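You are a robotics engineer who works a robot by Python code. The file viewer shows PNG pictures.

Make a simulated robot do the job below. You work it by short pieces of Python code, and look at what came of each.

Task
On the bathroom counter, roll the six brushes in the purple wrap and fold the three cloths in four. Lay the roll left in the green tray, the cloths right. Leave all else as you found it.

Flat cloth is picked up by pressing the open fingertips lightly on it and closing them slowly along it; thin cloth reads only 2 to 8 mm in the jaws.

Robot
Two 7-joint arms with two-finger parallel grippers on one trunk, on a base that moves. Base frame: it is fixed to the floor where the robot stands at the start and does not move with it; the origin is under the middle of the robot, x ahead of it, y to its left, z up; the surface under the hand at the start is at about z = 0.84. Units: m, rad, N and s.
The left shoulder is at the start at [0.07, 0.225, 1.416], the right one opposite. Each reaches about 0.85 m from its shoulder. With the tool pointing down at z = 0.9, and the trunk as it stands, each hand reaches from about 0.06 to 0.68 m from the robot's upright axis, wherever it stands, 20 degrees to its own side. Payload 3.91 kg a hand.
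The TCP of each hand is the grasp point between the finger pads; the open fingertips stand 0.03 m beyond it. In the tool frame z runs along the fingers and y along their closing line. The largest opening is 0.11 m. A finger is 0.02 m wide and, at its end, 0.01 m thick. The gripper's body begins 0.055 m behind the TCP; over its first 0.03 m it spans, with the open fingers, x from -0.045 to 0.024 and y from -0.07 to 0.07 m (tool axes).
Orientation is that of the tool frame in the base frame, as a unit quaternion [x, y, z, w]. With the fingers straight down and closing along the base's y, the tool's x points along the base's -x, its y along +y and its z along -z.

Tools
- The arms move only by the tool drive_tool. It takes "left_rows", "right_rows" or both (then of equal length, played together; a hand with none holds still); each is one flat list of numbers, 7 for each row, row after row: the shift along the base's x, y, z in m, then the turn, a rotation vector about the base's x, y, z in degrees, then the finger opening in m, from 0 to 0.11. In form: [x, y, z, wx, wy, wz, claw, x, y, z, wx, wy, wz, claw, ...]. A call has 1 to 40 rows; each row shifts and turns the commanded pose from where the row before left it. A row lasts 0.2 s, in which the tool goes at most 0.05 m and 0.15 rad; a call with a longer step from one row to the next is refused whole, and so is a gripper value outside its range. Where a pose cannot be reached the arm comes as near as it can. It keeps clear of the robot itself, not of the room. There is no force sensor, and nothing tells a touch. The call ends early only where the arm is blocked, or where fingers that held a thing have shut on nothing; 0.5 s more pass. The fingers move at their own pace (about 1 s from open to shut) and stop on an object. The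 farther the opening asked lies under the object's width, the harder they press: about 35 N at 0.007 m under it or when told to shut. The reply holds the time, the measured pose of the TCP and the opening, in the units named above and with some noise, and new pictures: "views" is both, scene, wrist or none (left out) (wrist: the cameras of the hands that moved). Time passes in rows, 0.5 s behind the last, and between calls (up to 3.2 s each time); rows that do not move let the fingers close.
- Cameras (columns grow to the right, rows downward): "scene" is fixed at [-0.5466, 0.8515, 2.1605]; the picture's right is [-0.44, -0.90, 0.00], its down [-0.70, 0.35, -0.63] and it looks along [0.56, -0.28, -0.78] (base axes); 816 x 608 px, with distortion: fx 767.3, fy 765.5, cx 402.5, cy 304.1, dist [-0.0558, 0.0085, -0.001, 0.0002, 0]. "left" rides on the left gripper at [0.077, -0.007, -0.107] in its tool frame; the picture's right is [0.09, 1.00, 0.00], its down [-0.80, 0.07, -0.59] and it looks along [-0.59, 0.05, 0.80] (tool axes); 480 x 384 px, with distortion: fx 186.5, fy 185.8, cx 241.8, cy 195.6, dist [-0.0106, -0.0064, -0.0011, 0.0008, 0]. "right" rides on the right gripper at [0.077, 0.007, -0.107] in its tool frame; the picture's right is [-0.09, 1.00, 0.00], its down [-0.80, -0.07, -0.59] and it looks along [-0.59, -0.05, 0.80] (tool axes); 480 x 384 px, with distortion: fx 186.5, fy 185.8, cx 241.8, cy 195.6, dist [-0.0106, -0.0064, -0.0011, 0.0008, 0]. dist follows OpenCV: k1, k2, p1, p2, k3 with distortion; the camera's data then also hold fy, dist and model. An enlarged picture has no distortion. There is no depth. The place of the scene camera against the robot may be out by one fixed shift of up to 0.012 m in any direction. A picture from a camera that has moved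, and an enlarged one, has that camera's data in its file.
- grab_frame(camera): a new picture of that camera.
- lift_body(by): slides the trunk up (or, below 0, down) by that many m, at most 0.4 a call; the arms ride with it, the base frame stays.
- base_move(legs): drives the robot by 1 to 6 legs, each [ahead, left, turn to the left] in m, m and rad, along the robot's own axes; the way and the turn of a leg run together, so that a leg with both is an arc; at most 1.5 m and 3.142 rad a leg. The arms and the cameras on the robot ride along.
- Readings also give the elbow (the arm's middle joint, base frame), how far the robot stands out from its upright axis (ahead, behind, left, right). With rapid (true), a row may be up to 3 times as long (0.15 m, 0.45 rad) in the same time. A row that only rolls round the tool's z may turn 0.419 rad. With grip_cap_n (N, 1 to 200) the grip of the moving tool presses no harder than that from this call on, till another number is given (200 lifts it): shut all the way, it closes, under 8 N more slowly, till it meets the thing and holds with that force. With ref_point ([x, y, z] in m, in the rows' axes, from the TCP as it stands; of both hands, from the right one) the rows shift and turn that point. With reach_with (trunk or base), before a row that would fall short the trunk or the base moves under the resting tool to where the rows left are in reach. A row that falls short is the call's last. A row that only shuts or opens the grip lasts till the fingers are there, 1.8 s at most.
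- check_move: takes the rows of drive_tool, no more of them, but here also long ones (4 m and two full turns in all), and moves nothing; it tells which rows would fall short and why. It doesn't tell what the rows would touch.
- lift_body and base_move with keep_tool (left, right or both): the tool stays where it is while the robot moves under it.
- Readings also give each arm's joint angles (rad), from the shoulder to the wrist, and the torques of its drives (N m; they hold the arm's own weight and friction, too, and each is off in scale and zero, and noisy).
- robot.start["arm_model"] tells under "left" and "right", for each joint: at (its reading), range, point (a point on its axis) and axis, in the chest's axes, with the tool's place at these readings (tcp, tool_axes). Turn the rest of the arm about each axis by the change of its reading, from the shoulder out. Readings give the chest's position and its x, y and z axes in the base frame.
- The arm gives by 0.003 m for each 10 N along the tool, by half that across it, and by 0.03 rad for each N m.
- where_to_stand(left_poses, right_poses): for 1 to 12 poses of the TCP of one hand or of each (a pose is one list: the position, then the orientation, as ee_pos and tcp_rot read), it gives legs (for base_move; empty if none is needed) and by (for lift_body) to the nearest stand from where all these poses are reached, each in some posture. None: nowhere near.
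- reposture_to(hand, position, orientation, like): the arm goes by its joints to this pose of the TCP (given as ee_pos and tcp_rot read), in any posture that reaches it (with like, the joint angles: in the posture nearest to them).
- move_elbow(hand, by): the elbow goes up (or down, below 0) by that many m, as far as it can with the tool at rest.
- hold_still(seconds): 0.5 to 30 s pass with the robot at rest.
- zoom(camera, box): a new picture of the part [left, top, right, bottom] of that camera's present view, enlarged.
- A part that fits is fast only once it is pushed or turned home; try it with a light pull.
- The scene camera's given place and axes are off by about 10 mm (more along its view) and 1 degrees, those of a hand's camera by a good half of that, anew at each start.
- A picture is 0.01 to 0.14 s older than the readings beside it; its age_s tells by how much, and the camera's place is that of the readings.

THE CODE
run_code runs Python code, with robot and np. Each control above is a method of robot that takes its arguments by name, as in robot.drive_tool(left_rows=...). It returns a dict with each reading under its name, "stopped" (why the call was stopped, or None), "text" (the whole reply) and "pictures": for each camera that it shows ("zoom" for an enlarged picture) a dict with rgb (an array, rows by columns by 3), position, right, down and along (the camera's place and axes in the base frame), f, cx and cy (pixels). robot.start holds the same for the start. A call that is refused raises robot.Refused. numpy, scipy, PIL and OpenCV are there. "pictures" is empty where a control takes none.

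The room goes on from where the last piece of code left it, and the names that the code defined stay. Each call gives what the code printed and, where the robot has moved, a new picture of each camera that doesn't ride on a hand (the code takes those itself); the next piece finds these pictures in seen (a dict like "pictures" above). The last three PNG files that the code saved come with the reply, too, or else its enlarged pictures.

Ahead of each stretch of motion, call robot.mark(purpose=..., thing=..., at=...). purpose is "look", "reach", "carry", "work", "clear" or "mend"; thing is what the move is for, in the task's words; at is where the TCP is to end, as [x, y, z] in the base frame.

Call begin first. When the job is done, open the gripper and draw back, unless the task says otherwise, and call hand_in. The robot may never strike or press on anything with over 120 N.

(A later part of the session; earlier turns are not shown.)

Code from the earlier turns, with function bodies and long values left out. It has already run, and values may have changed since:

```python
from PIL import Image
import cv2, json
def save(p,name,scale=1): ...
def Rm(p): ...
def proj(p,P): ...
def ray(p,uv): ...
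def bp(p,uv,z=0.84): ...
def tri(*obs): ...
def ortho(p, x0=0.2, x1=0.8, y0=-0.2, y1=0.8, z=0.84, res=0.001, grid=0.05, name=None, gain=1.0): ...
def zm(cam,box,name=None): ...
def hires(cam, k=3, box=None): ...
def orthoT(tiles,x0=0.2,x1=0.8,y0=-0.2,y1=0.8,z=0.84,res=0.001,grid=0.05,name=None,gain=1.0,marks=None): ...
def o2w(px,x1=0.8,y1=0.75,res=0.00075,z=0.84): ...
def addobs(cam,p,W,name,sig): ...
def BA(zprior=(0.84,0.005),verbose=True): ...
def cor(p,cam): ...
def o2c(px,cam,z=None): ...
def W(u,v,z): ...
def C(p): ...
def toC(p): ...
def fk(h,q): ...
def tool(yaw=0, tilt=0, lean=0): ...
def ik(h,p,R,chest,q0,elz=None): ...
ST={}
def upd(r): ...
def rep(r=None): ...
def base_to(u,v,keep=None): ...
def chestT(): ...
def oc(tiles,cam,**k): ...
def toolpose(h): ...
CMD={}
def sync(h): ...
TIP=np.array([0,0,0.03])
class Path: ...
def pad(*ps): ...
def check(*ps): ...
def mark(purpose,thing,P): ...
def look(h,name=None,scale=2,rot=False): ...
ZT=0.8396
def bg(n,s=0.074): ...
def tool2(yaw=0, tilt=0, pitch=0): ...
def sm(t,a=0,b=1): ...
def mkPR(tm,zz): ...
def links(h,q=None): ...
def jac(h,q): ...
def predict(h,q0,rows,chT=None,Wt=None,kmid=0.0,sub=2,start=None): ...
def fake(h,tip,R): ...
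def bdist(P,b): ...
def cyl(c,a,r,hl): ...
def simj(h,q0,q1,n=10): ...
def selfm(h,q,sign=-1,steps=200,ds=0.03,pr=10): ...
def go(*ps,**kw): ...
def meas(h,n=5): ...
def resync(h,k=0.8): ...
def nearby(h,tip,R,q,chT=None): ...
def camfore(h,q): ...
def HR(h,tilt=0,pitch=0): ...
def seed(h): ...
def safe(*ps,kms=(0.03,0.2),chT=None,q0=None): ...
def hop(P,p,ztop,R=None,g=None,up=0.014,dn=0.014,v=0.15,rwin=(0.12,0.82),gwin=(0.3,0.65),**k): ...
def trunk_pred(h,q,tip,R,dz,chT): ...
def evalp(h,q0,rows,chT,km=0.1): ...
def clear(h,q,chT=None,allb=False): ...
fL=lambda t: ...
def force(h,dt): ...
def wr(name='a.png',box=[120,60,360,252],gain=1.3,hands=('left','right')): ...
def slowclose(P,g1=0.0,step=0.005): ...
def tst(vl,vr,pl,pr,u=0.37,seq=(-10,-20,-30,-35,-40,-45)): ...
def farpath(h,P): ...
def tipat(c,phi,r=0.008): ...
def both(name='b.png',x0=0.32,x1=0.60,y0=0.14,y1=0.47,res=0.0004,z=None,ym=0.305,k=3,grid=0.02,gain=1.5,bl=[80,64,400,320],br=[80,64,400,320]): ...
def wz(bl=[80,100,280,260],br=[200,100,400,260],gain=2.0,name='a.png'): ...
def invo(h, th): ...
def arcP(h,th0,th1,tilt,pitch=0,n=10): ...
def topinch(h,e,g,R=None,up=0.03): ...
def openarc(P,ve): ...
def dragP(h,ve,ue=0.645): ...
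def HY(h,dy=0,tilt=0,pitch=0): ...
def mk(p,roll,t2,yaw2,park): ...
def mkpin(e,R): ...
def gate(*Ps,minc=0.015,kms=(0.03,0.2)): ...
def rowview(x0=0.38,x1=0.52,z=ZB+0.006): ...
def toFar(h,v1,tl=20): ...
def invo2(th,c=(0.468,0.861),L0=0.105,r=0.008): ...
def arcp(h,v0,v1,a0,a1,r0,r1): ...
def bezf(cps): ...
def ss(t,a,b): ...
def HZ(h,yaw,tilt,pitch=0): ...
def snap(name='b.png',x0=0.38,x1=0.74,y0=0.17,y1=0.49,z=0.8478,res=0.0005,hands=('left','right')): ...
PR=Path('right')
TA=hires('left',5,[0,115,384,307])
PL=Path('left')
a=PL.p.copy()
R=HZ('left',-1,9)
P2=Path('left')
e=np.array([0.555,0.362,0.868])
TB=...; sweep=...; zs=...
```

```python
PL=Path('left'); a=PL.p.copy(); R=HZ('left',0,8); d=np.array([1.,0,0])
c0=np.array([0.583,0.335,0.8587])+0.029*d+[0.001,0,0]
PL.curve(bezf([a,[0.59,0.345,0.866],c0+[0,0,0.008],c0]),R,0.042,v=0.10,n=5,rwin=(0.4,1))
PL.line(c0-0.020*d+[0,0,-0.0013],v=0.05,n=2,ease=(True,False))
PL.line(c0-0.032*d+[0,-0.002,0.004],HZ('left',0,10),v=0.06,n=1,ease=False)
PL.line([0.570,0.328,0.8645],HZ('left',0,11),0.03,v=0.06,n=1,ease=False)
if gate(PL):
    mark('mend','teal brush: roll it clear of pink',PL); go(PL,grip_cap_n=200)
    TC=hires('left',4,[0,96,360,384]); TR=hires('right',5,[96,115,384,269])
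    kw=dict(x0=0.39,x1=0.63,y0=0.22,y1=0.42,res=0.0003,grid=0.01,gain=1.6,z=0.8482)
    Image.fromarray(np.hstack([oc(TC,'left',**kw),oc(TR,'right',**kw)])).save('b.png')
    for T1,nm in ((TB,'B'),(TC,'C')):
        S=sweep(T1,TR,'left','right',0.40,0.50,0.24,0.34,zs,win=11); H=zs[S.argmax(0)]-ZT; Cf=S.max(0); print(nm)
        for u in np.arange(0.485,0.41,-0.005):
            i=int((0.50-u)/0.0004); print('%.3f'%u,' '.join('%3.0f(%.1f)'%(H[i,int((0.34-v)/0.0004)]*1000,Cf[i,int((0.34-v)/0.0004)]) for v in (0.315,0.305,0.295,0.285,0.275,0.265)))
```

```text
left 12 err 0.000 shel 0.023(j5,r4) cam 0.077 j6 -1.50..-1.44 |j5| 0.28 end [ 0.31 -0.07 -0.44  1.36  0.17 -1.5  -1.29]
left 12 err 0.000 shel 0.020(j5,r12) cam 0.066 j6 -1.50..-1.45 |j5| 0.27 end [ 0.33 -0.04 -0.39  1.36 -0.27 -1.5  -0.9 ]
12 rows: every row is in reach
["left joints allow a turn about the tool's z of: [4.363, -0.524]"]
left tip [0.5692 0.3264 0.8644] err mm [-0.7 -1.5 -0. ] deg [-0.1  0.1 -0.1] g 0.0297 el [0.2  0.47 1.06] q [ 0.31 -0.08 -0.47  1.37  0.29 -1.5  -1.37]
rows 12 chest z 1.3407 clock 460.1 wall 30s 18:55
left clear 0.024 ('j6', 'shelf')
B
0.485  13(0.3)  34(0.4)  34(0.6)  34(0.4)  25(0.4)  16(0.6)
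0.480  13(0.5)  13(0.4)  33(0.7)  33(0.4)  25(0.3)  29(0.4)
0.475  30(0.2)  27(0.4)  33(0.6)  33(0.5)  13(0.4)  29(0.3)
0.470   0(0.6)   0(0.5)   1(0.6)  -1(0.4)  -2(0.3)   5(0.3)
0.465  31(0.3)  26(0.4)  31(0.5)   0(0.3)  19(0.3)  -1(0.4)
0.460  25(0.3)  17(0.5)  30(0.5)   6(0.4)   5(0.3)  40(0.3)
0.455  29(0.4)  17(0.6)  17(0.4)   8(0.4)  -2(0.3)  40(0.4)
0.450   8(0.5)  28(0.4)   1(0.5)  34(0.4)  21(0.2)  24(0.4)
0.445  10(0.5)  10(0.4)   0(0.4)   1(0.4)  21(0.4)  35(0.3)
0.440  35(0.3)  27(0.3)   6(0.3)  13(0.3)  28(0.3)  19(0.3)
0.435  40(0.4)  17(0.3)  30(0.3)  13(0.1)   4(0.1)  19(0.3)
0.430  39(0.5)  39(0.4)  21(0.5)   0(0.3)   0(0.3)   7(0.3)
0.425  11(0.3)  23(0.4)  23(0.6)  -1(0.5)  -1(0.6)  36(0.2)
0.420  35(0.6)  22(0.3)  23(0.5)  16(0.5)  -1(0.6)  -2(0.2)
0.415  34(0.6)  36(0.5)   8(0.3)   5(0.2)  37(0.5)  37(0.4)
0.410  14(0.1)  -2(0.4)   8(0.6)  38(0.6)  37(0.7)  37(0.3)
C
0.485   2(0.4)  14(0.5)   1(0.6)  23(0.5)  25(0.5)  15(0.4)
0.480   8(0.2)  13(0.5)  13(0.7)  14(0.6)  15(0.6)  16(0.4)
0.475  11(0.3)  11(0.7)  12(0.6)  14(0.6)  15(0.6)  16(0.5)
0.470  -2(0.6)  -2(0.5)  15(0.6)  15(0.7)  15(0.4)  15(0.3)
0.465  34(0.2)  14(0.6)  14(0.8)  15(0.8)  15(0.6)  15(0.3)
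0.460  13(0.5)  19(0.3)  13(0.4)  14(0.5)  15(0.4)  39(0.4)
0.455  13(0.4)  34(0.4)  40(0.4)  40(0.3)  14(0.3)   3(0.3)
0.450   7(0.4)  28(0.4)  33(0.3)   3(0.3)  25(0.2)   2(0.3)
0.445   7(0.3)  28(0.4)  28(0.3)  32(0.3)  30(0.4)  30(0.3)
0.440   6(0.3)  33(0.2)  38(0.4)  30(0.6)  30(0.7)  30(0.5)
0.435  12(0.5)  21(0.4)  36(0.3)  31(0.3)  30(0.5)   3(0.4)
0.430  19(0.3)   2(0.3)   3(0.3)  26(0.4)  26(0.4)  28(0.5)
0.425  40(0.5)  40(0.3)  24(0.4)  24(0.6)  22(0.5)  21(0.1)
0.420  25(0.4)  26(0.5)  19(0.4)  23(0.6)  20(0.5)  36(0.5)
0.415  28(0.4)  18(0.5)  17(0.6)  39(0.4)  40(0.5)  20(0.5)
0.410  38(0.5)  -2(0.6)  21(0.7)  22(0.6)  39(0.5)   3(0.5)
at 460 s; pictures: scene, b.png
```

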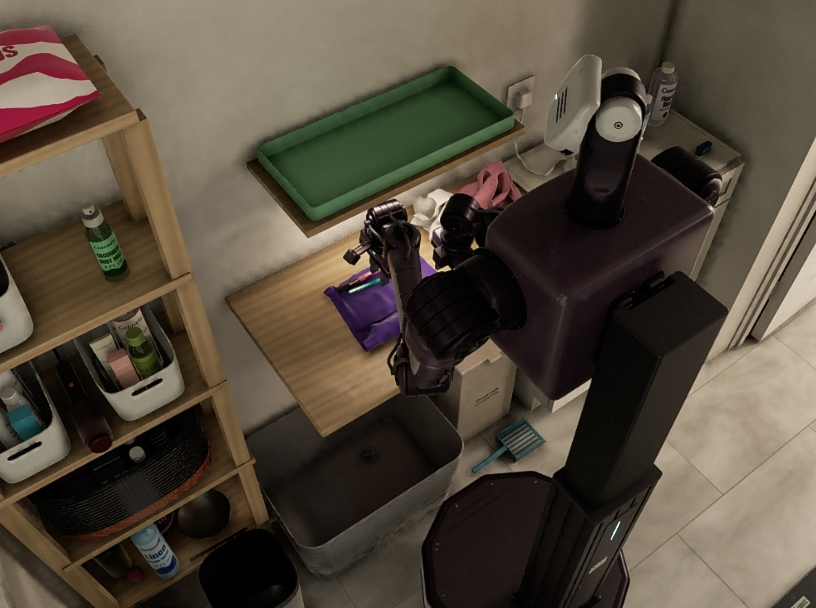

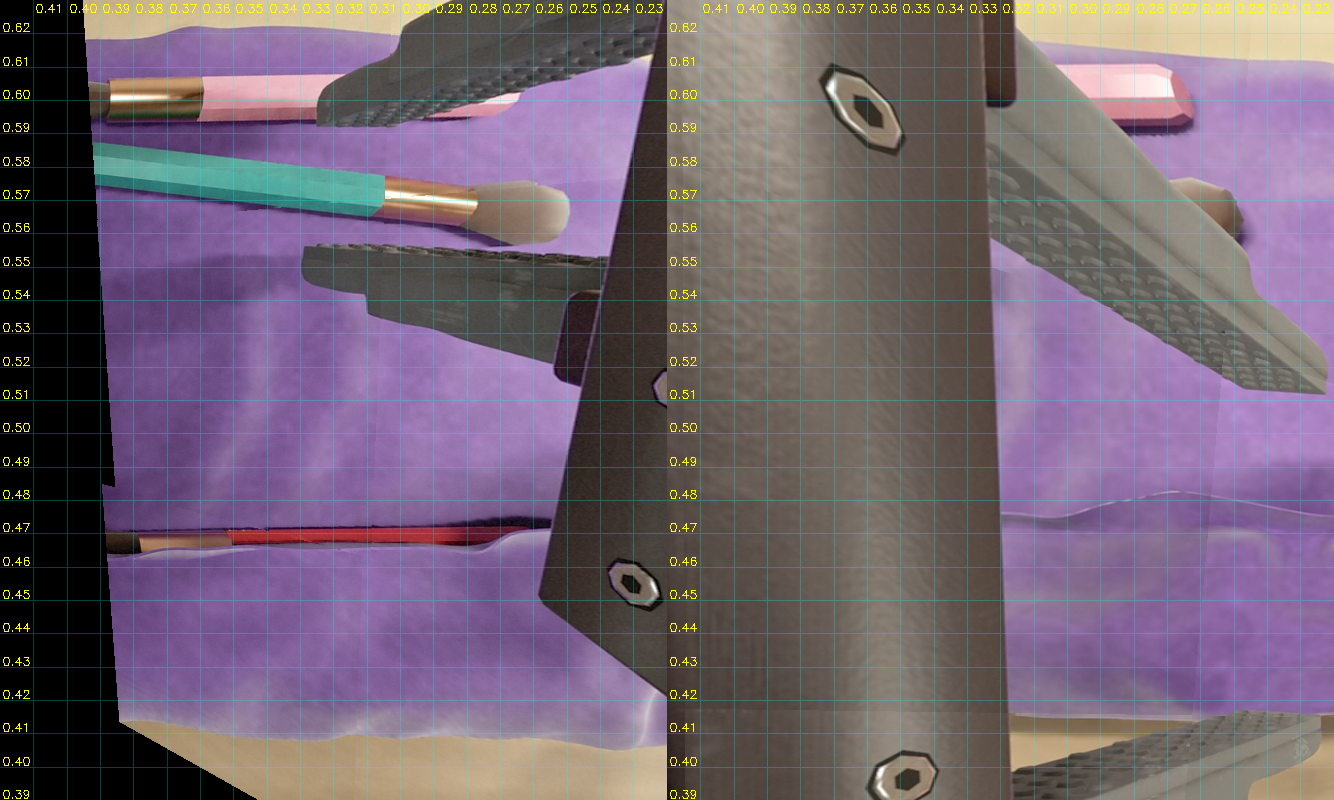

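```python
PL=Path('left'); a=PL.p.copy(); e=np.array([0.5732,0.331,0.8452])
PL.curve(bezf([a,e+[0,0,0.016],e]),HZ('left',-6.5,8),0.021,v=0.05,n=6,rwin=(0,0.55),gwin=(0,0.1))
if gate(PL):
    mark('reach','teal brush',PL); go(PL,grip_cap_n=200)
    tz=(C(ST['left_ee_pos'])+CMD['left'][1].apply(TIP))[2]
    if tz<0.8462:
        PL=Path('left'); PL.grip(0.007); go(PL,grip_cap_n=20)
        if 0.009<ST['left_grip_width']<0.015:
            PL=Path('left'); a=PL.p.copy(); e=np.array([0.425,0.445,0.90])
            PL.curve(bezf([a,a+[-0.003,0,0.016],[0.54,0.35,0.862],[0.48,0.42,0.895],e]),HZ('left',0,4),v=0.14,n=10,fR=lambda t:HZ('left',-6.5*(1-t),8-4*t+12*np.sin(np.pi*t)))
            PR=Path('right'); PR.hold(4); a=PR.p.copy(); e=np.array([0.590,0.268,0.864])
            PR.curve(bezf([a,[0.49,0.225,0.872],[0.56,0.255,0.864],e]),HZ('right',0,16),0.024,v=0.14,n=7,fR=lambda t:HZ('right',-4*(1-t),6+10*ss(t,0,0.35)+4*np.sin(np.pi*t)),gwin=(0.1,0.6))
            if gate(PL,PR):
                mark('reach','pink brush',PR); go(PL,PR,grip_cap_n=20)
                TR=hires('right',6,[160,128,400,256])
                Image.fromarray(oc(TR,'right',x0=0.55,x1=0.64,y0=0.20,y1=0.37,res=0.0002,grid=0.01,gain=1.3,z=0.8478)).save('b.png'); wr('a.png',box=[90,60,390,300],gain=1.5)
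```

```text
left 6 err 0.000 shel 0.025(j5,r1) cam 0.079 j6 -1.51..-1.48 |j5| 0.25 end [ 0.34 -0.11 -0.37  1.26  0.13 -1.48 -1.42]
left 6 err 0.000 shel 0.024(j5,r1) cam 0.074 j6 -1.51..-1.48 |j5| 0.19 end [ 0.35 -0.08 -0.35  1.26 -0.14 -1.48 -1.18]
6 rows: every row is in reach
["left joints allow a turn about the tool's z of: [4.189, -0.175]"]
left tip [0.5724 0.3303 0.845 ] err mm [-0.8 -0.7 -0.2] deg [ 0.  -0.1  0. ] g 0.0207 el [0.2  0.46 1.06] q [ 0.33 -0.11 -0.39  1.28  0.19 -1.48 -1.46]
rows 6 chest z 1.3407 clock 461.8 wall 11s 18:58
left clear 0.037 ('j5', 'shelf')
["left joints allow a turn about the tool's z of: [4.189, -0.175]"]
left tip [0.5721 0.3297 0.8458] err mm [-1.2 -1.2  0.6] deg [-0.1 -0.2 -0.1] g 0.0123 el [0.2  0.46 1.06] q [ 0.33 -0.11 -0.39  1.28  0.19 -1.48 -1.46]
rows 1 chest z 1.3407 clock 462.9 wall 13s 18:58
left clear 0.037 ('j5', 'shelf')
left 10 err 0.000 shel 0.031(j6,r3) cam 0.074 j6 -1.78..-1.41 |j5| 0.22 end [-0.14  0.08 -0.23  2.    0.16 -1.78 -1.47]
left 10 err 0.000 shel 0.026(j6,r4) cam 0.067 j6 -1.78..-1.42 |j5| 0.18 end [-0.16 -0.01 -0.12  2.   -0.17 -1.78 -1.28]
right 11 err 0.000 shel 0.020(j5,r11) cam 0.056 j6 -1.70..-1.39 |j5| 0.20 end [ 0.42 -0.04 -0.55  1.26 -0.2  -1.39 -0.82]
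right 11 err 0.000 shel 0.018(j5,r11) cam 0.056 j6 -1.70..-1.39 |j5| 0.30 end [ 0.43 -0.03 -0.55  1.25 -0.3  -1.39 -0.73]
11 rows: every row is in reach
["left joints allow a turn about the tool's z of: [2.443, -1.222]", "right joints allow a turn about the tool's z of: [2.618, -4.712]", 'stopped in row 9 (right hand): the arm was blocked; the commanded pose is now the measured one']
STOPPED stopped in row 9 (right hand): the arm was blocked; the commanded pose is now the measured one
left tip [0.4615 0.4218 0.893 ] err mm [0. 0. 0.] deg [0. 0. 0.] g 0.0123 el [0.09 0.54 1.04] q [-0.08  0.13 -0.38  1.94  0.38 -1.64 -1.57]
right tip [0.5219 0.2376 0.8731] err mm [0. 0. 0.] deg [0. 0. 0.] g 0.055 el [0.16 0.02 1.05] q [ 0.19  0.15 -0.63  1.66 -0.13 -1.45 -0.77]
rows 11 chest z 1.3402 clock 465.1 wall 19s 18:59
left clear 0.049 ('j6', 'shelf')
right clear 0.025 ('j6', 'shelf')
at 466 s; pictures: scene, b.png, a.png
```

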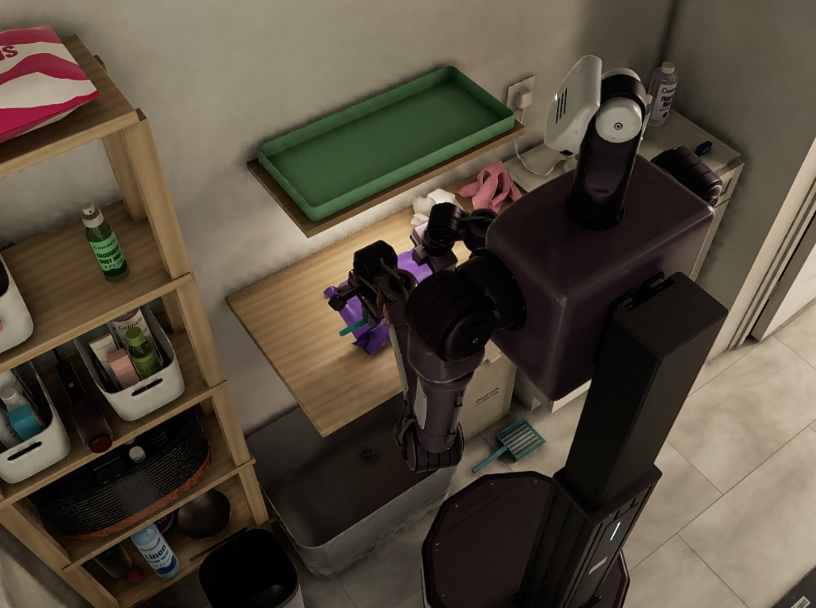

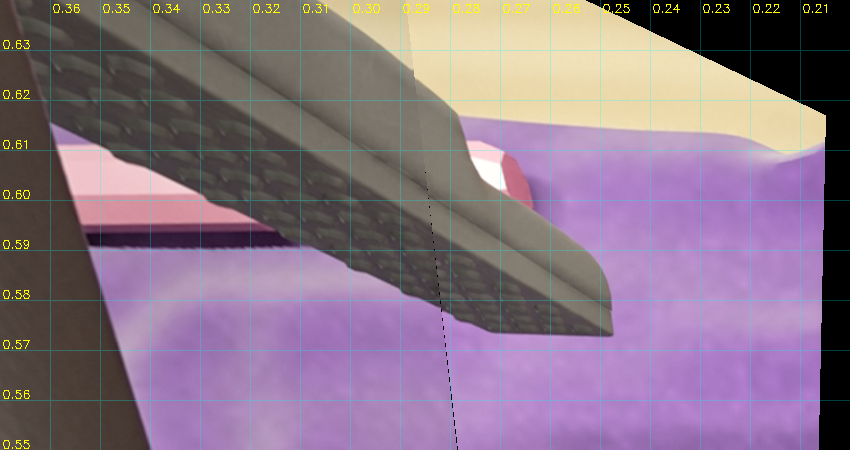

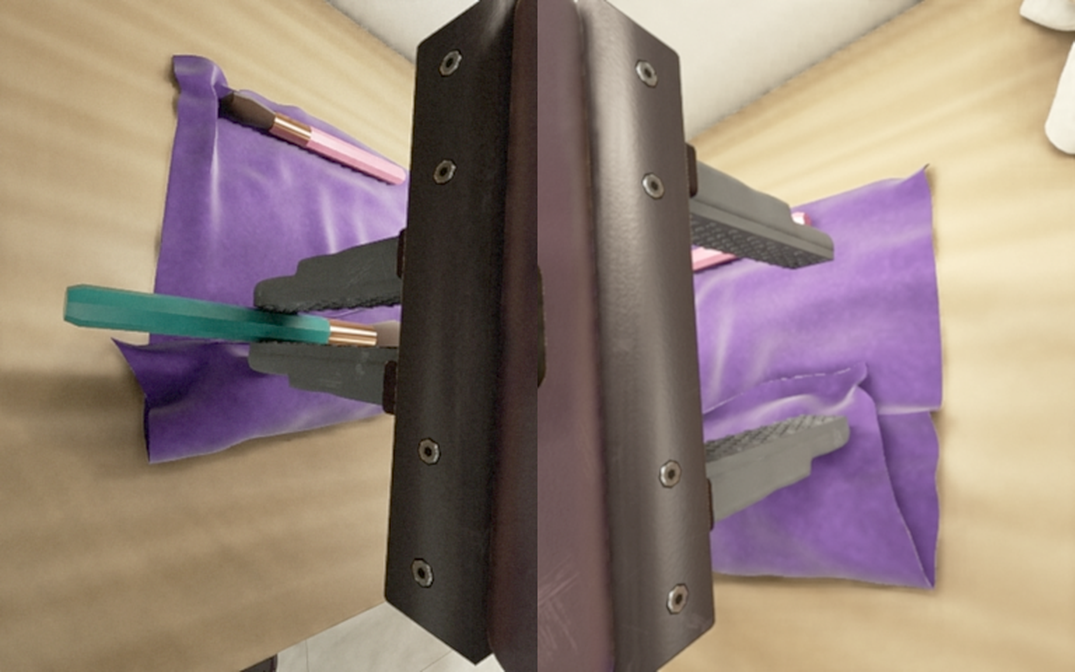

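```python
PR=Path('right'); a=PR.p.copy(); print(a,CMD['right'][2], np.degrees(np.arcsin(PR.R.as_matrix()[0,2])))
CMD['left'][2]=0.007
PR.g=0.055
PR.line(a+[-0.006,-0.004,0.008],HZ('right',0,18),0.035,n=2)
safe(PR); print(clear('right',np.array(ST['right_joint angles']),allb=True))
TR=hires('right',4,[120,96,480,288]); TL=hires('left',4,[0,96,360,288])
kw=dict(x0=0.39,x1=0.63,res=0.0003,grid=0.01,gain=1.5,z=0.8482)
Image.fromarray(np.hstack([oc(TL,'left',y0=0.30,y1=0.48,**kw),oc(TR,'right',y0=0.18,y1=0.36,**kw)])).save('b.png'); zm('scene',[330,245,470,360],'c.png')
print(ST['right_joint torques'] if 'right_joint torques' in ST else [k for k in ST])
```

```text
[0.52188838 0.23756478 0.87314346] 0.024 19.602571844424528
right 2 rows err 0.000 shel 0.017(j6,r2) cam 0.065 j6 -1.49..-1.47 |j5| 0.18 end [ 0.17  0.11 -0.57  1.67 -0.18 -1.49 -0.82]
right 2 rows err 0.000 shel 0.016(j6,r2) cam 0.064 j6 -1.49..-1.47 |j5| 0.22 end [ 0.17  0.12 -0.56  1.67 -0.22 -1.49 -0.78]
{'shelf': (np.float64(0.025037103753773295), 'j6'), 'wall': (np.float64(0.17946276360583946), 'body'), 'rack': (np.float64(0.42070359847528666), 'j6'), 'counter': (np.float64(0.09115729319791066), 'body'), 'vanity': (np.float64(0.3154169847952385), 'upper')}
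[10.38, -2.16, 2.79, 8.84, 0.23, 0.02, 0.13]
at 467 s; pictures: b.png, c.png
```

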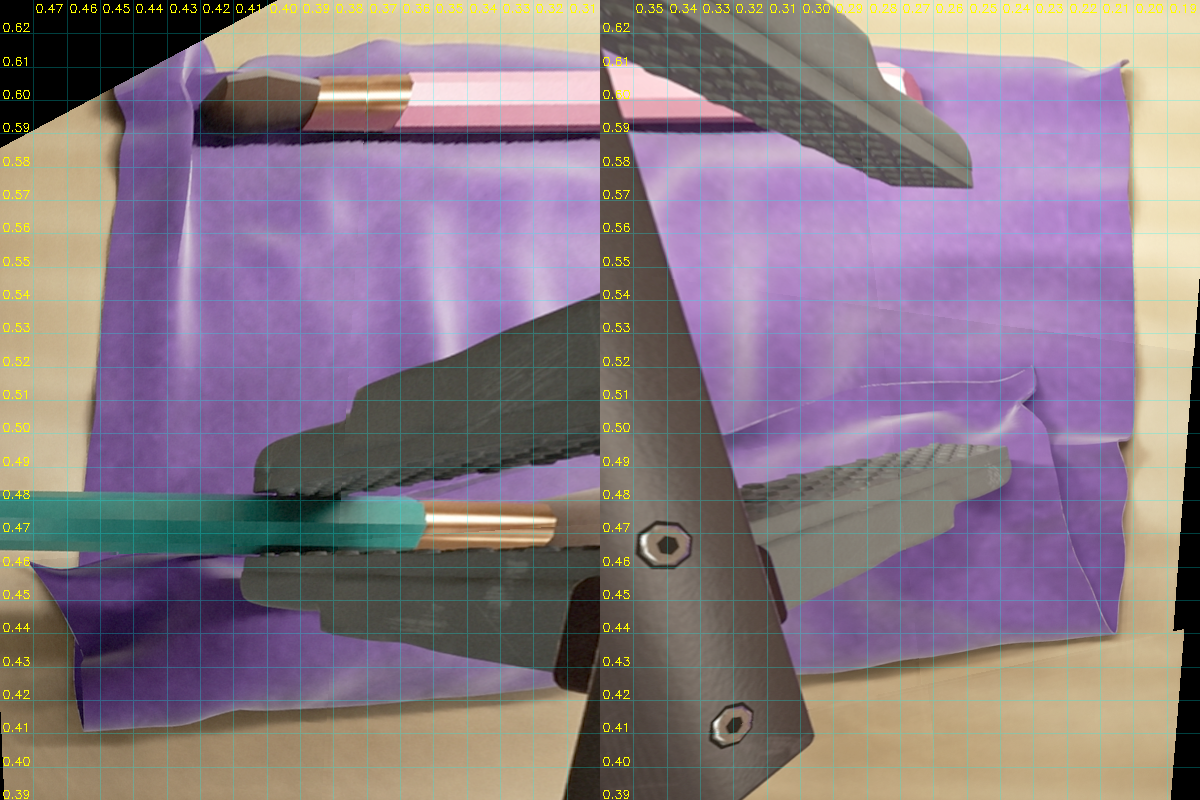

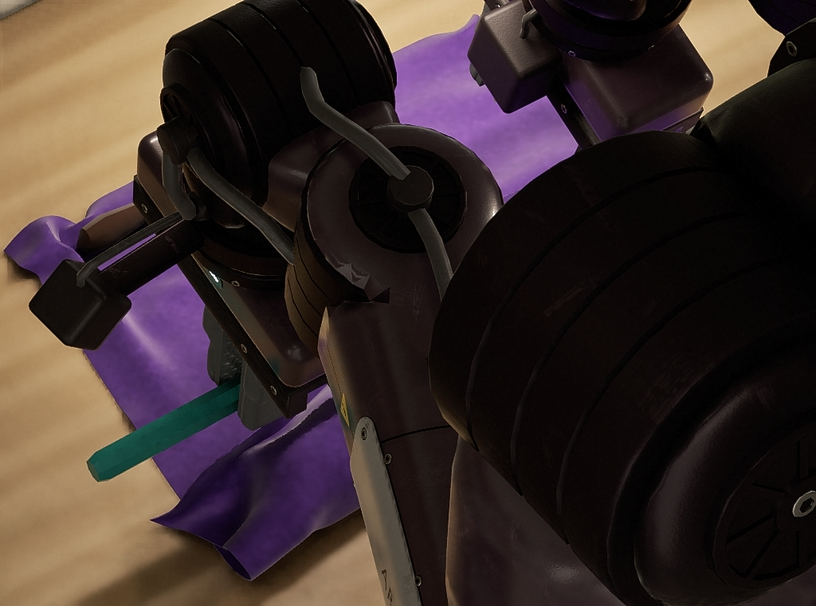

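```python
def lowest(P):
    out=[]
    for p,R,g in P.rows:
        M=R.as_matrix(); out.append(min((p+M[:,1]*s*(g/2+0.01)+M[:,0]*x)[2] for s in (-1,1) for x in (-0.01,0.01))-ZT)
    return np.round(np.array(out)*1000).astype(int).tolist()
PR=Path('right'); PR.g=0.055; a=PR.p.copy(); e=np.array([0.452,0.205,0.889])
PR.curve(bezf([a,a+[-0.004,-0.003,0.014],[0.49,0.215,0.889],e]),HZ('right',0,10),0.06,v=0.08,n=6,fR=lambda t:HZ('right',0,19.6-9.6*ss(t,0.4,1)))
PL=Path('left'); PL.g=0.007; PL.line([0.42,0.445,0.90],HZ('left',0,2),v=0.1,n=5)
print(lowest(PR))
if gate(PL,PR,minc=0.012):
    mark('mend','purple wrap: right end dragged askew',PR); go(PL,PR,grip_cap_n=20)
    TR=hires('right',4,[120,96,480,288]); TL=hires('left',4,[0,96,360,288])
    kw=dict(x0=0.39,x1=0.56,res=0.00025,grid=0.01,gain=1.5,z=0.856)
    Image.fromarray(np.hstack([oc(TL,'left',y0=0.32,y1=0.48,**kw),oc(TR,'right',y0=0.18,y1=0.34,**kw)])).save('b.png'); zm('scene',[330,245,470,360],'c.png'); wr('a.png',box=[100,80,380,304],gain=1.5)
```

```text
[26, 31, 35, 39, 41, 42, 42]
left 5 err 0.000 shel 0.047(j6,r1) cam 0.076 j6 -1.82..-1.66 |j5| 0.37 end [-0.12  0.13 -0.3   1.99  0.34 -1.82 -1.58]
left 5 err 0.000 shel 0.045(j6,r2) cam 0.073 j6 -1.81..-1.66 |j5| 0.32 end [-0.14  0.08 -0.23  2.    0.16 -1.81 -1.48]
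right 7 err 0.000 shel 0.022(j6,r1) cam 0.058 j6 -1.66..-1.45 |j5| 0.24 end [-0.02  0.07 -0.43  1.86 -0.24 -1.66 -0.91]
right 7 err 0.000 shel 0.021(j6,r1) cam 0.057 j6 -1.66..-1.45 |j5| 0.30 end [-0.02  0.06 -0.41  1.86 -0.3  -1.66 -0.87]
7 rows: every row is in reach
["left joints allow a turn about the tool's z of: [1.92, -0.873]", "right joints allow a turn about the tool's z of: [0.698, -2.443]"]
left tip [0.4198 0.4455 0.9   ] err mm [-0.4  0.4  0. ] deg [ 0.1 -0.4 -0.1] g 0.0123 el [0.08 0.55 1.04] q [-0.12  0.15 -0.33  2.    0.37 -1.82 -1.58]
right tip [0.4502 0.2052 0.8893] err mm [-1.7  0.1  0.4] deg [0.3 0.2 0.2] g 0.0587 el [0.09 0.05 1.04] q [-0.04  0.06 -0.41  1.88 -0.24 -1.66 -0.93]
rows 7 chest z 1.3404 clock 469.3 wall 9s 19:01
left clear 0.054 ('j6', 'shelf')
right clear 0.037 ('j6', 'shelf')
at 469 s; pictures: scene, b.png, c.png, a.png
```

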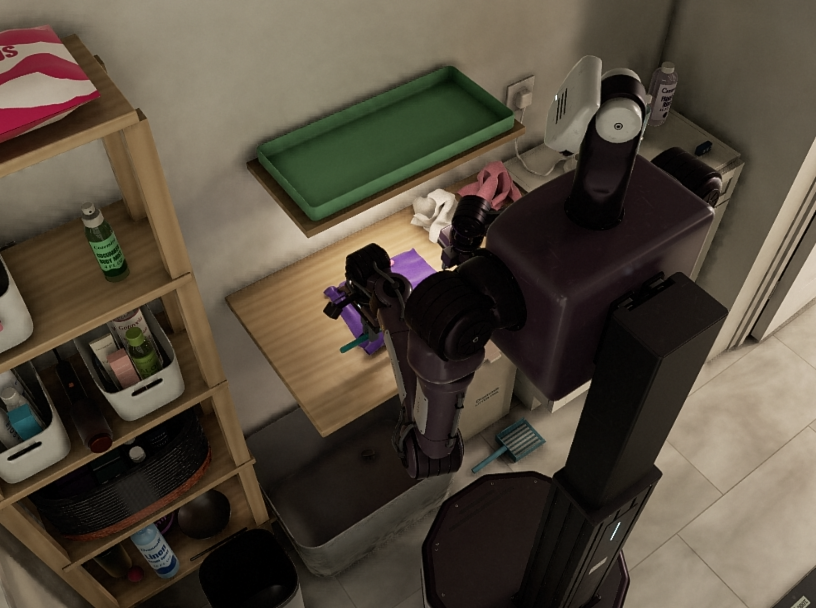

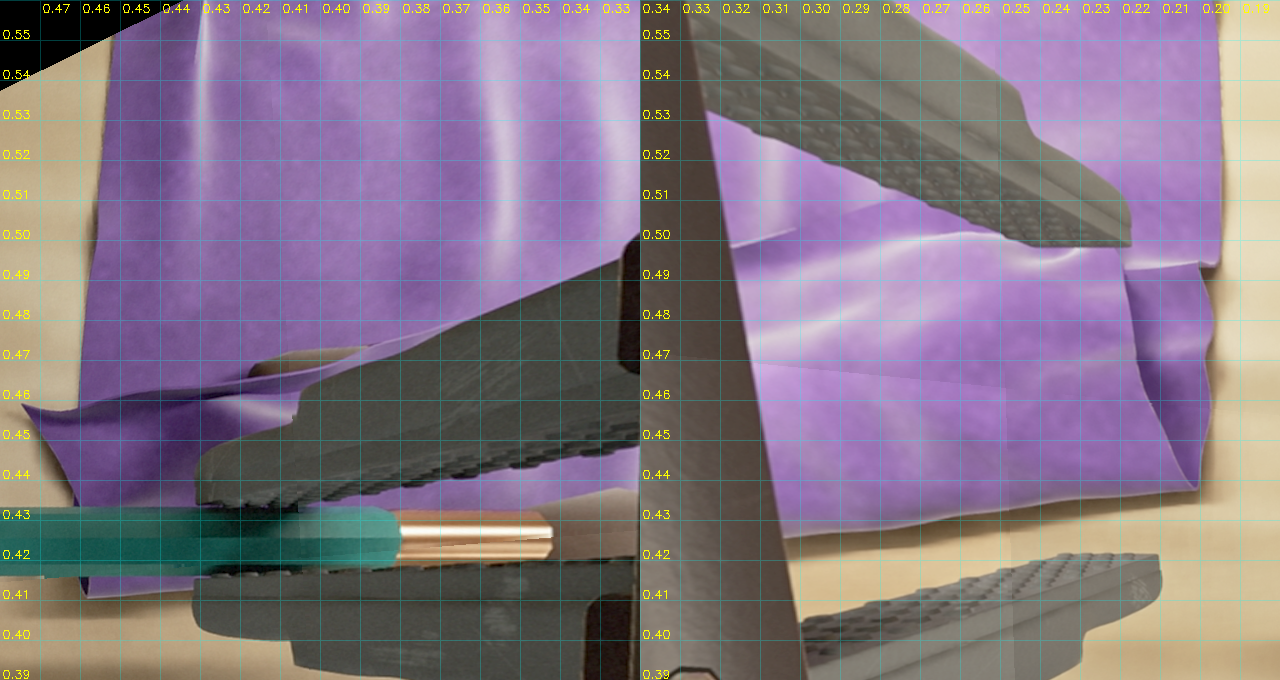

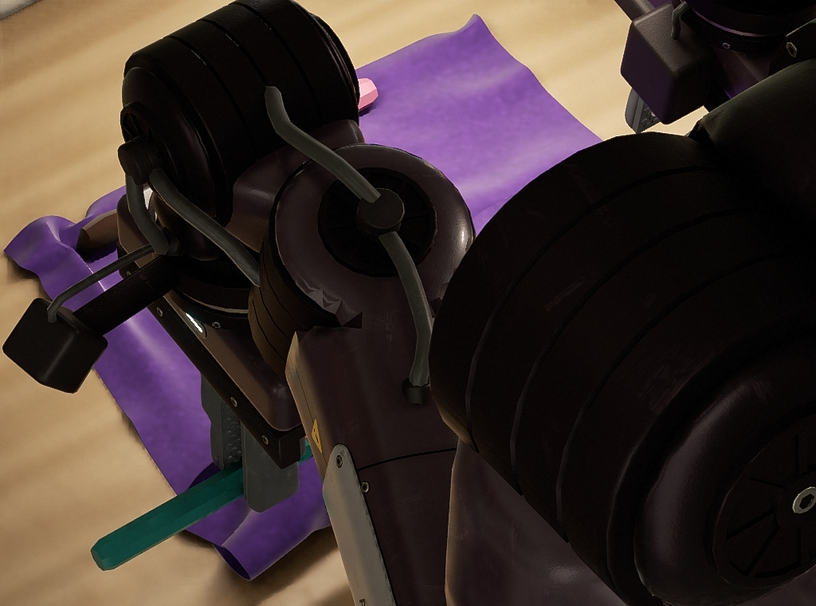

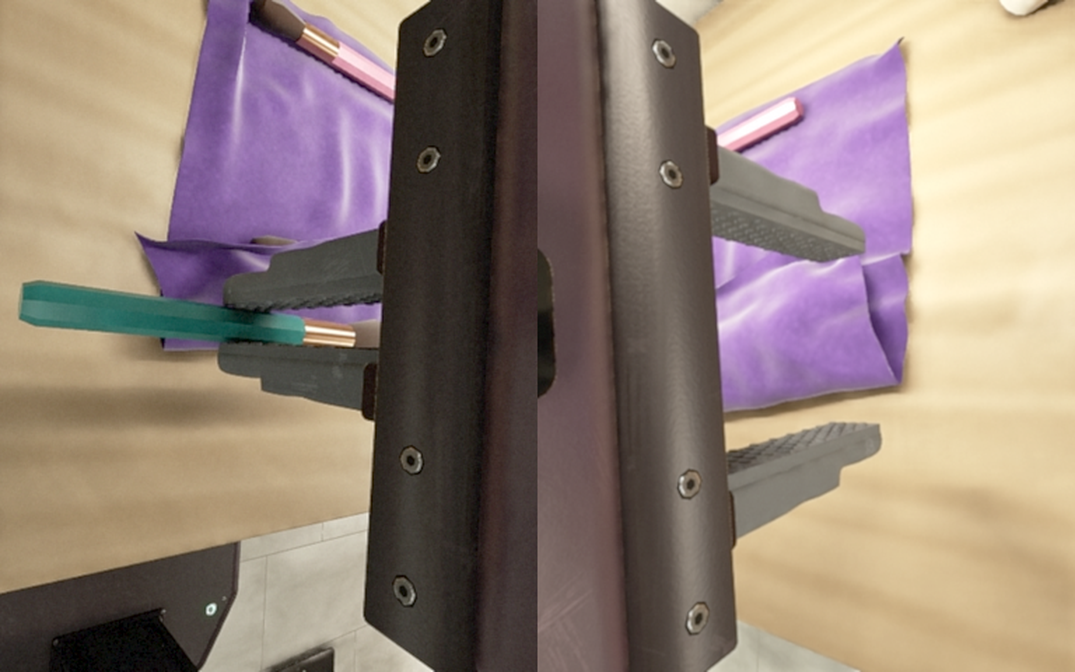

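```python
PR=Path('right'); a=PR.p.copy(); R=HZ('right',0,2); e=np.array([0.453,0.2125,0.8402])
PR.line(a+[0,0.002,-0.008],R,0.0,n=3,gwin=(0,0.1)); PR.curve(bezf([PR.p,e+[0,0,0.012],e]),R,v=0.07,n=4)
PR.line(e+[-0.027,-0.002,0],v=0.04,n=4)
a=PR.p.copy(); PR.curve(bezf([a,a+[0,0,0.03],[0.44,0.207,0.887],[0.462,0.208,0.887]]),HZ('right',0,10),0.06,v=0.1,n=6,gwin=(0.5,0.8),rwin=(0.3,1))
print(lowest(PR))
if gate(PR):
    mark('mend','purple wrap: right end dragged askew',PR); go(PR,grip_cap_n=200)
    TR=hires('right',4,[120,96,480,288]); TL=hires('left',4,[0,96,360,288])
    kw=dict(x0=0.39,x1=0.56,res=0.00025,grid=0.01,gain=1.5,z=0.856)
    Image.fromarray(np.hstack([oc(TL,'left',y0=0.32,y1=0.48,**kw),oc(TR,'right',y0=0.18,y1=0.34,**kw)])).save('b.png'); wr('a.png',box=[100,80,380,304],gain=1.5)
```

```text
[46, 43, 41, 36, 27, 15, 5, 0, 0, 0, 0, 0, 0, 7, 18, 32, 40, 41, 40]
right 19 err 0.000 shel 0.016(j6,r3) cam 0.056 j6 -1.76..-1.65 |j5| 0.24 end [ 0.01  0.05 -0.42  1.82 -0.23 -1.65 -0.92]
right 19 err 0.000 shel 0.016(j6,r3) cam 0.057 j6 -1.76..-1.65 |j5| 0.25 end [ 0.01  0.05 -0.42  1.82 -0.23 -1.65 -0.92]
19 rows: every row is in reach
["right joints allow a turn about the tool's z of: [5.061, -2.443]"]
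right tip [0.461  0.2086 0.8871] err mm [-1.   0.6  0.2] deg [0.  0.2 0.2] g 0.0603 el [0.11 0.05 1.04] q [-0.    0.05 -0.41  1.83 -0.25 -1.65 -0.92]
rows 19 chest z 1.3404 clock 473.5 wall 28s 19:02
right clear 0.029 ('j6', 'shelf')
at 473 s; pictures: scene, b.png, a.png
```

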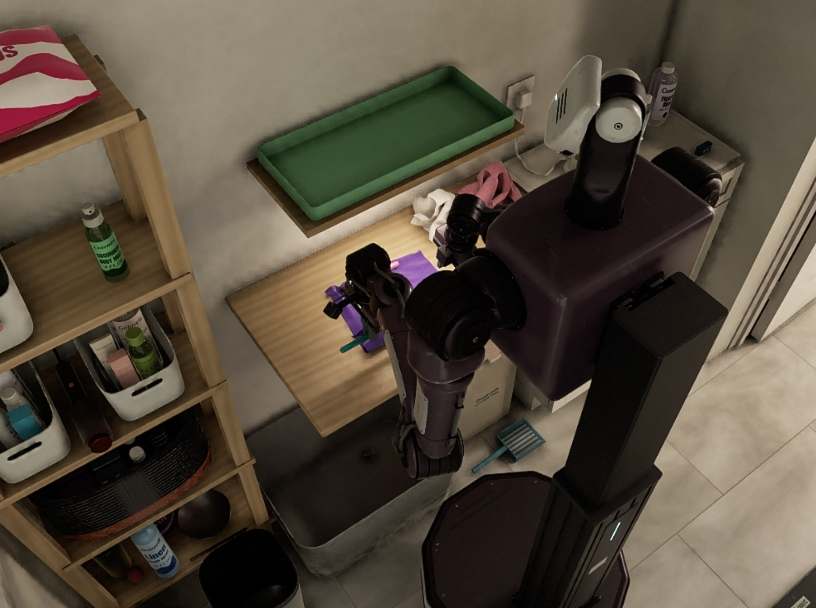

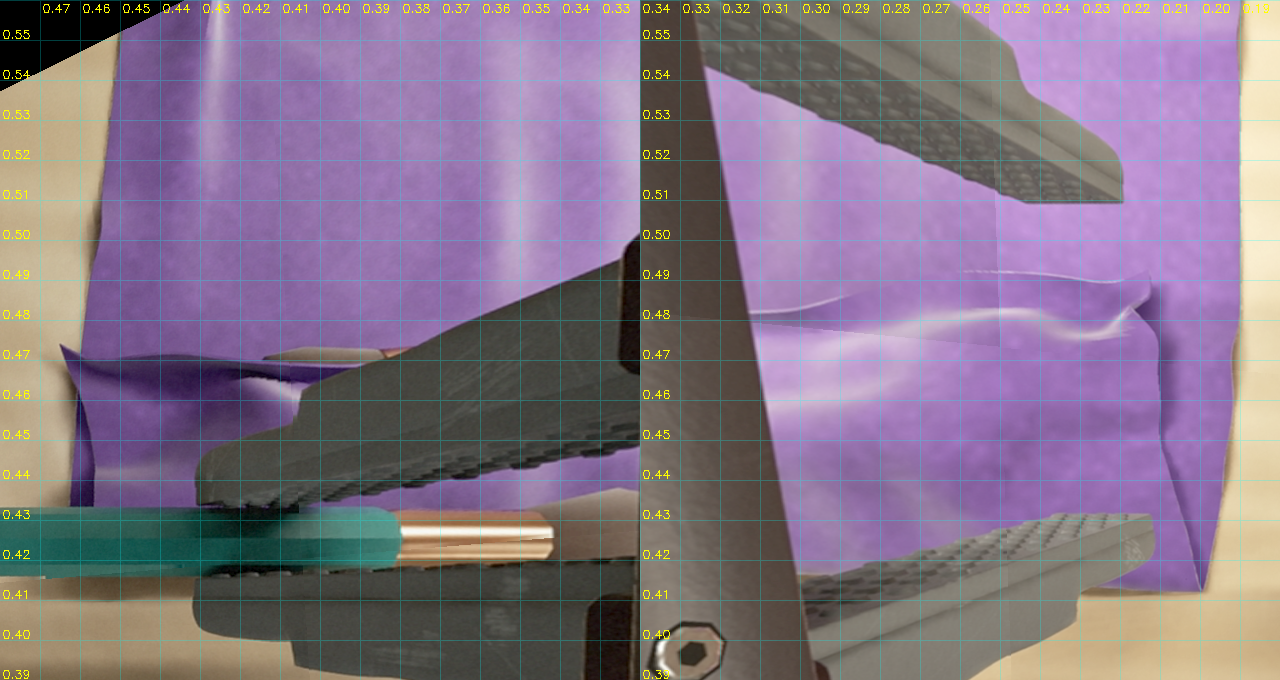

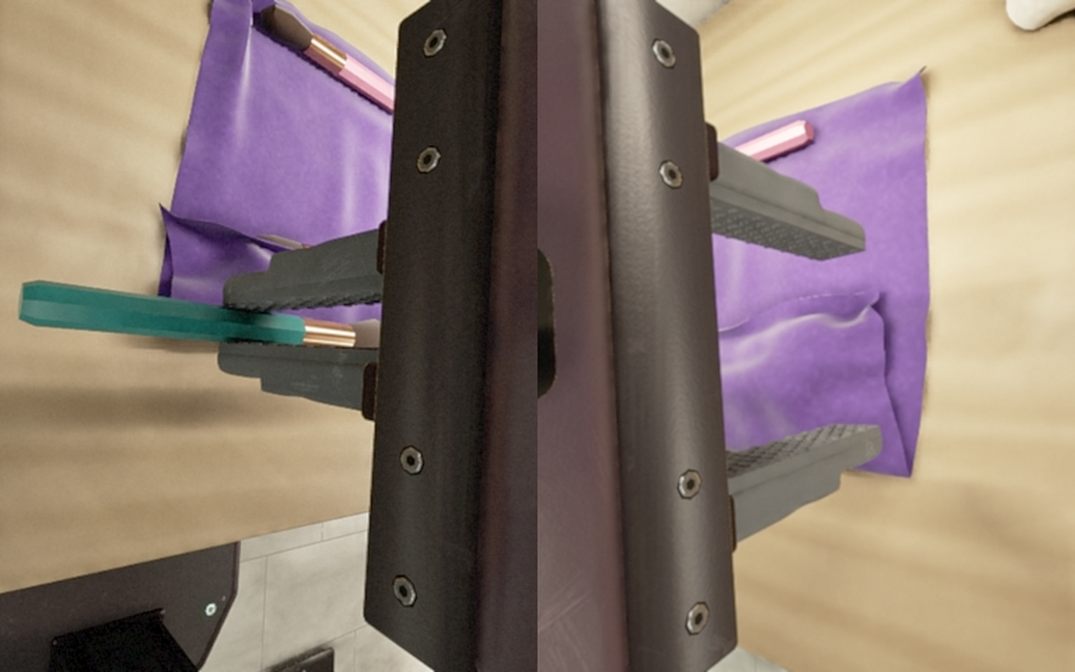

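```python
PR=Path('right'); a=PR.p.copy(); e=np.array([0.578,0.252,0.862])
PR.curve(bezf([a,[0.485,0.205,0.884],[0.53,0.208,0.872],[0.555,0.235,0.864],e]),HZ('right',0,18),0.022,v=0.12,n=8,fR=lambda t:HZ('right',0,10+8*ss(t,0,0.4)+5*np.sin(np.pi*t)),gwin=(0,0.1))
print(lowest(PR),[np.round(r[0][:2],3).tolist() for r in PR.rows])
if gate(PR,minc=0.018):
    mark('reach','pink brush',PR); go(PR,grip_cap_n=200)
    TR=hires('right',4,[120,96,480,384])
    Image.fromarray(oc(TR,'right',x0=0.40,x1=0.63,y0=0.18,y1=0.44,res=0.00028,grid=0.01,gain=1.4,z=0.8478)).save('b.png')
    p=zm('right',[240,140,480,332]); im=np.rot90(p['rgb'],-1); Image.fromarray((255*(im/255.)**(1/1.5)).astype(np.uint8)).resize((768,960),Image.LANCZOS).save('a.png')
```

```text
[42, 36, 30, 25, 21, 18, 16, 16] [[0.471, 0.207], [0.487, 0.208], [0.506, 0.211], [0.525, 0.217], [0.543, 0.226], [0.559, 0.237], [0.572, 0.247], [0.578, 0.252]]
right 8 err 0.000 shel 0.027(j6,r5) cam 0.061 j6 -1.61..-1.36 |j5| 0.24 end [ 0.36  0.02 -0.56  1.36 -0.22 -1.38 -0.79]
right 8 err 0.000 shel 0.023(j5,r8) cam 0.061 j6 -1.61..-1.36 |j5| 0.34 end [ 0.38  0.04 -0.57  1.35 -0.34 -1.37 -0.68]
8 rows: every row is in reach
["right joints allow a turn about the tool's z of: [1.571, -4.538]"]
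right tip [0.5766 0.2529 0.8622] err mm [-1.3  0.8  0.3] deg [ 0.3  0.1 -0.1] g 0.0222 el [0.2  0.06 1.06] q [ 0.34  0.03 -0.56  1.39 -0.21 -1.38 -0.81]
rows 8 chest z 1.3404 clock 475.6 wall 4s 19:03
right clear 0.027 ('j6', 'shelf')
at 476 s; pictures: scene, b.png, a.png
```

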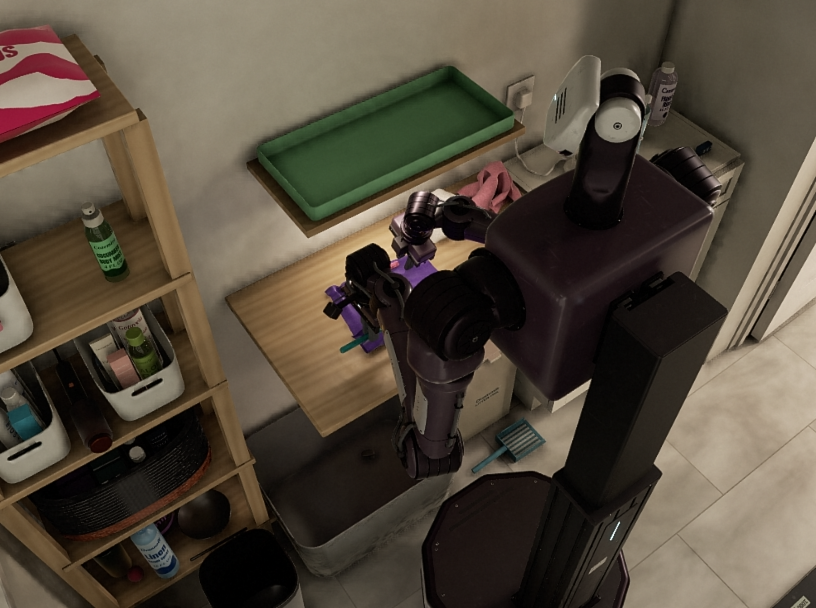

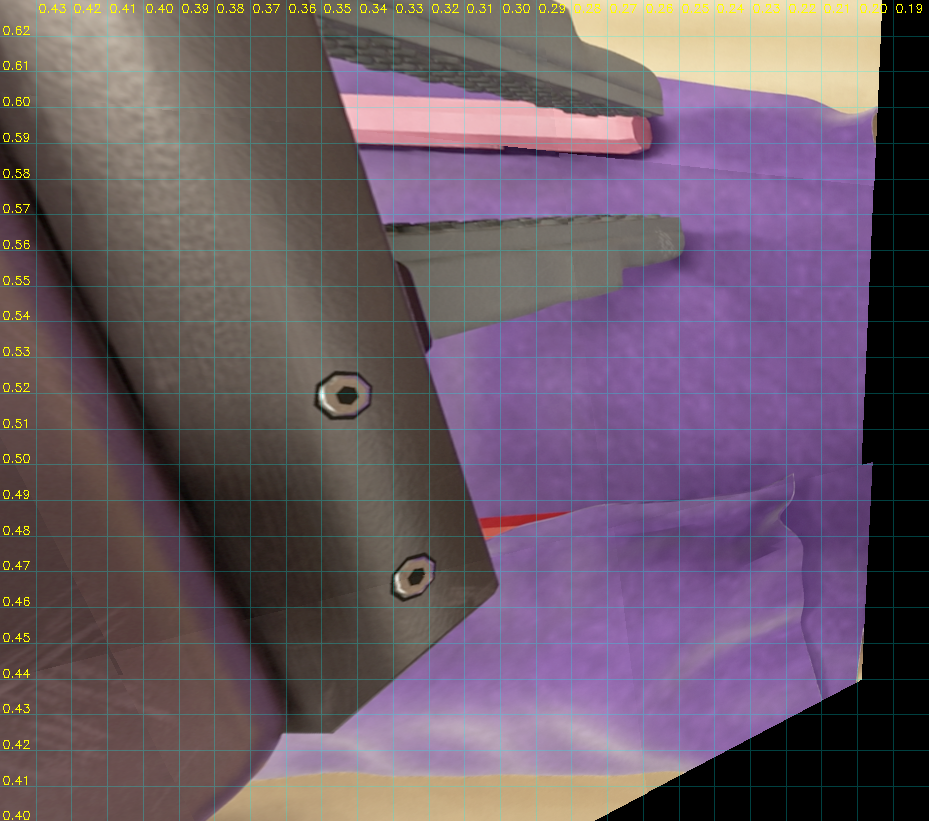

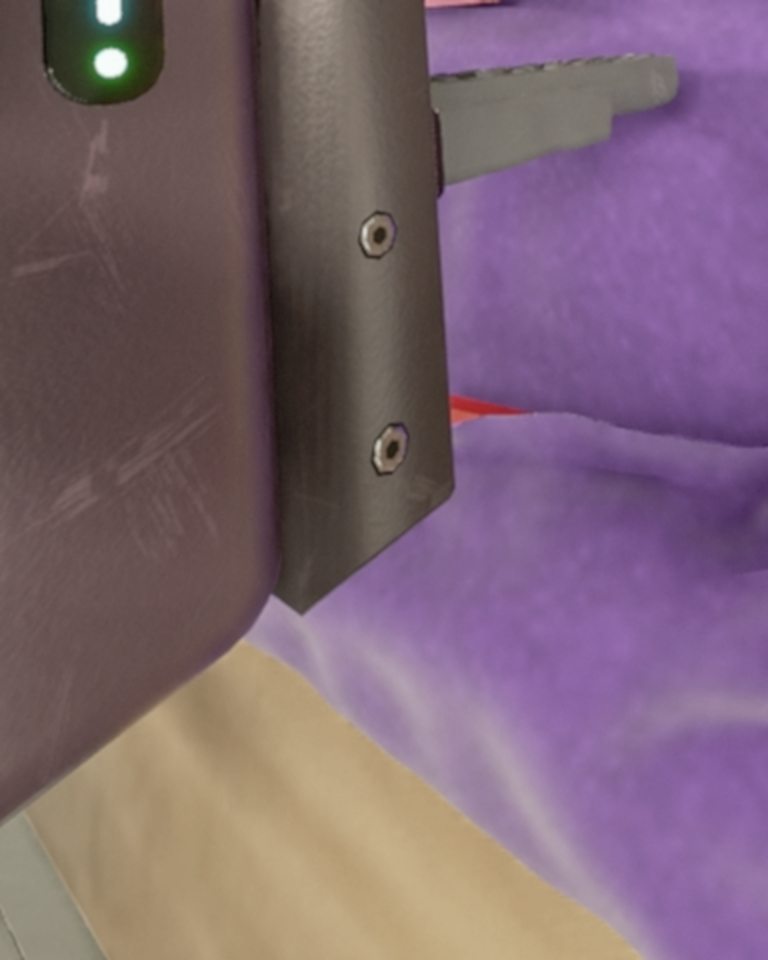

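```python
TRa=TR
PR=Path('right'); a=PR.p.copy(); e=np.array([0.5935,0.264,0.8446]); R=HZ('right',-2.6,10)
PR.curve(bezf([a,[0.589,0.262,0.863],e+[-0.001,0,0.014],e]),R,0.020,v=0.06,n=6,rwin=(0.3,1))
print(lowest(PR))
if gate(PR,minc=0.018):
    mark('reach','pink brush',PR); go(PR,grip_cap_n=200)
    tz=(C(ST['right_ee_pos'])+CMD['right'][1].apply(TIP))[2]
    wz([120,120,320,280],[160,120,360,280],gain=1.5)
    if tz<0.8462:
        PR=Path('right'); PR.grip(0.007); go(PR,grip_cap_n=20)
        if 0.009<ST['right_grip_width']<0.015:
            PR=Path('right'); a=PR.p.copy(); e=np.array([0.515,0.268,0.853])
            PR.curve(bezf([a,a+[-0.003,0,0.012],[0.55,0.266,0.856],e]),HZ('right',2,6),v=0.10,n=6,rwin=(0.4,1))
            if gate(PR,minc=0.018):
                mark('carry','pink brush',PR); go(PR,grip_cap_n=20)
                TRb=hires('right',4,[120,96,480,384])
                kw=dict(x0=0.40,x1=0.56,y0=0.18,y1=0.37,res=0.0003,grid=0.01,gain=1.5,z=0.8478)
                Image.fromarray(np.hstack([oc(TRa,'right',**kw),oc(TRb,'right',**kw)])).save('b.png'); zm('scene',[330,245,470,360],'c.png')
```

```text
[16, 16, 14, 9, 4, 2]
right 6 err 0.000 shel 0.024(j5,r3) cam 0.069 j6 -1.41..-1.37 |j5| 0.24 end [ 0.48 -0.11 -0.47  1.09 -0.24 -1.41 -0.82]
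right 6 err 0.000 shel 0.022(j5,r3) cam 0.067 j6 -1.40..-1.37 |j5| 0.35 end [ 0.5  -0.09 -0.47  1.08 -0.35 -1.4  -0.71]
6 rows: every row is in reach
["right joints allow a turn about the tool's z of: [0.698, -4.363]"]
right tip [0.5917 0.2649 0.8446] err mm [-1.7  0.8  0.1] deg [ 0.2  0.2 -0.1] g 0.0194 el [0.24 0.1  1.08] q [ 0.46 -0.1  -0.46  1.13 -0.23 -1.42 -0.83]
rows 6 chest z 1.3404 clock 477.1 wall 5s 19:03
right clear 0.031 ('j5', 'shelf')
["right joints allow a turn about the tool's z of: [0.698, -4.363]"]
right tip [0.5921 0.2649 0.8448] err mm [-1.4  0.7  0.3] deg [ 0.4  0.1 -0.2] g 0.0125 el [0.24 0.1  1.08] q [ 0.46 -0.1  -0.46  1.13 -0.23 -1.42 -0.84]
rows 1 chest z 1.3404 clock 478.0 wall 6s 19:03
right clear 0.031 ('j5', 'shelf')
right 6 err 0.000 shel 0.027(j5,r2) cam 0.061 j6 -1.58..-1.44 |j5| 0.31 end [ 0.26 -0.08 -0.46  1.4  -0.31 -1.58 -0.84]
right 6 err 0.000 shel 0.026(j5,r2) cam 0.059 j6 -1.58..-1.43 |j5| 0.39 end [ 0.27 -0.08 -0.45  1.39 -0.39 -1.58 -0.77]
6 rows: every row is in reach
["right joints allow a turn about the tool's z of: [1.92, -4.538]"]
right tip [0.5132 0.2687 0.853 ] err mm [-1.8  0.7 -0. ] deg [ 0.  -0.1 -0.4] g 0.0123 el [0.18 0.09 1.06] q [ 0.24 -0.08 -0.46  1.43 -0.3  -1.58 -0.84]
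rows 6 chest z 1.3404 clock 479.7 wall 7s 19:04
right clear 0.032 ('j6', 'shelf')
at 480 s; pictures: scene, a.png, b.png, c.png
```

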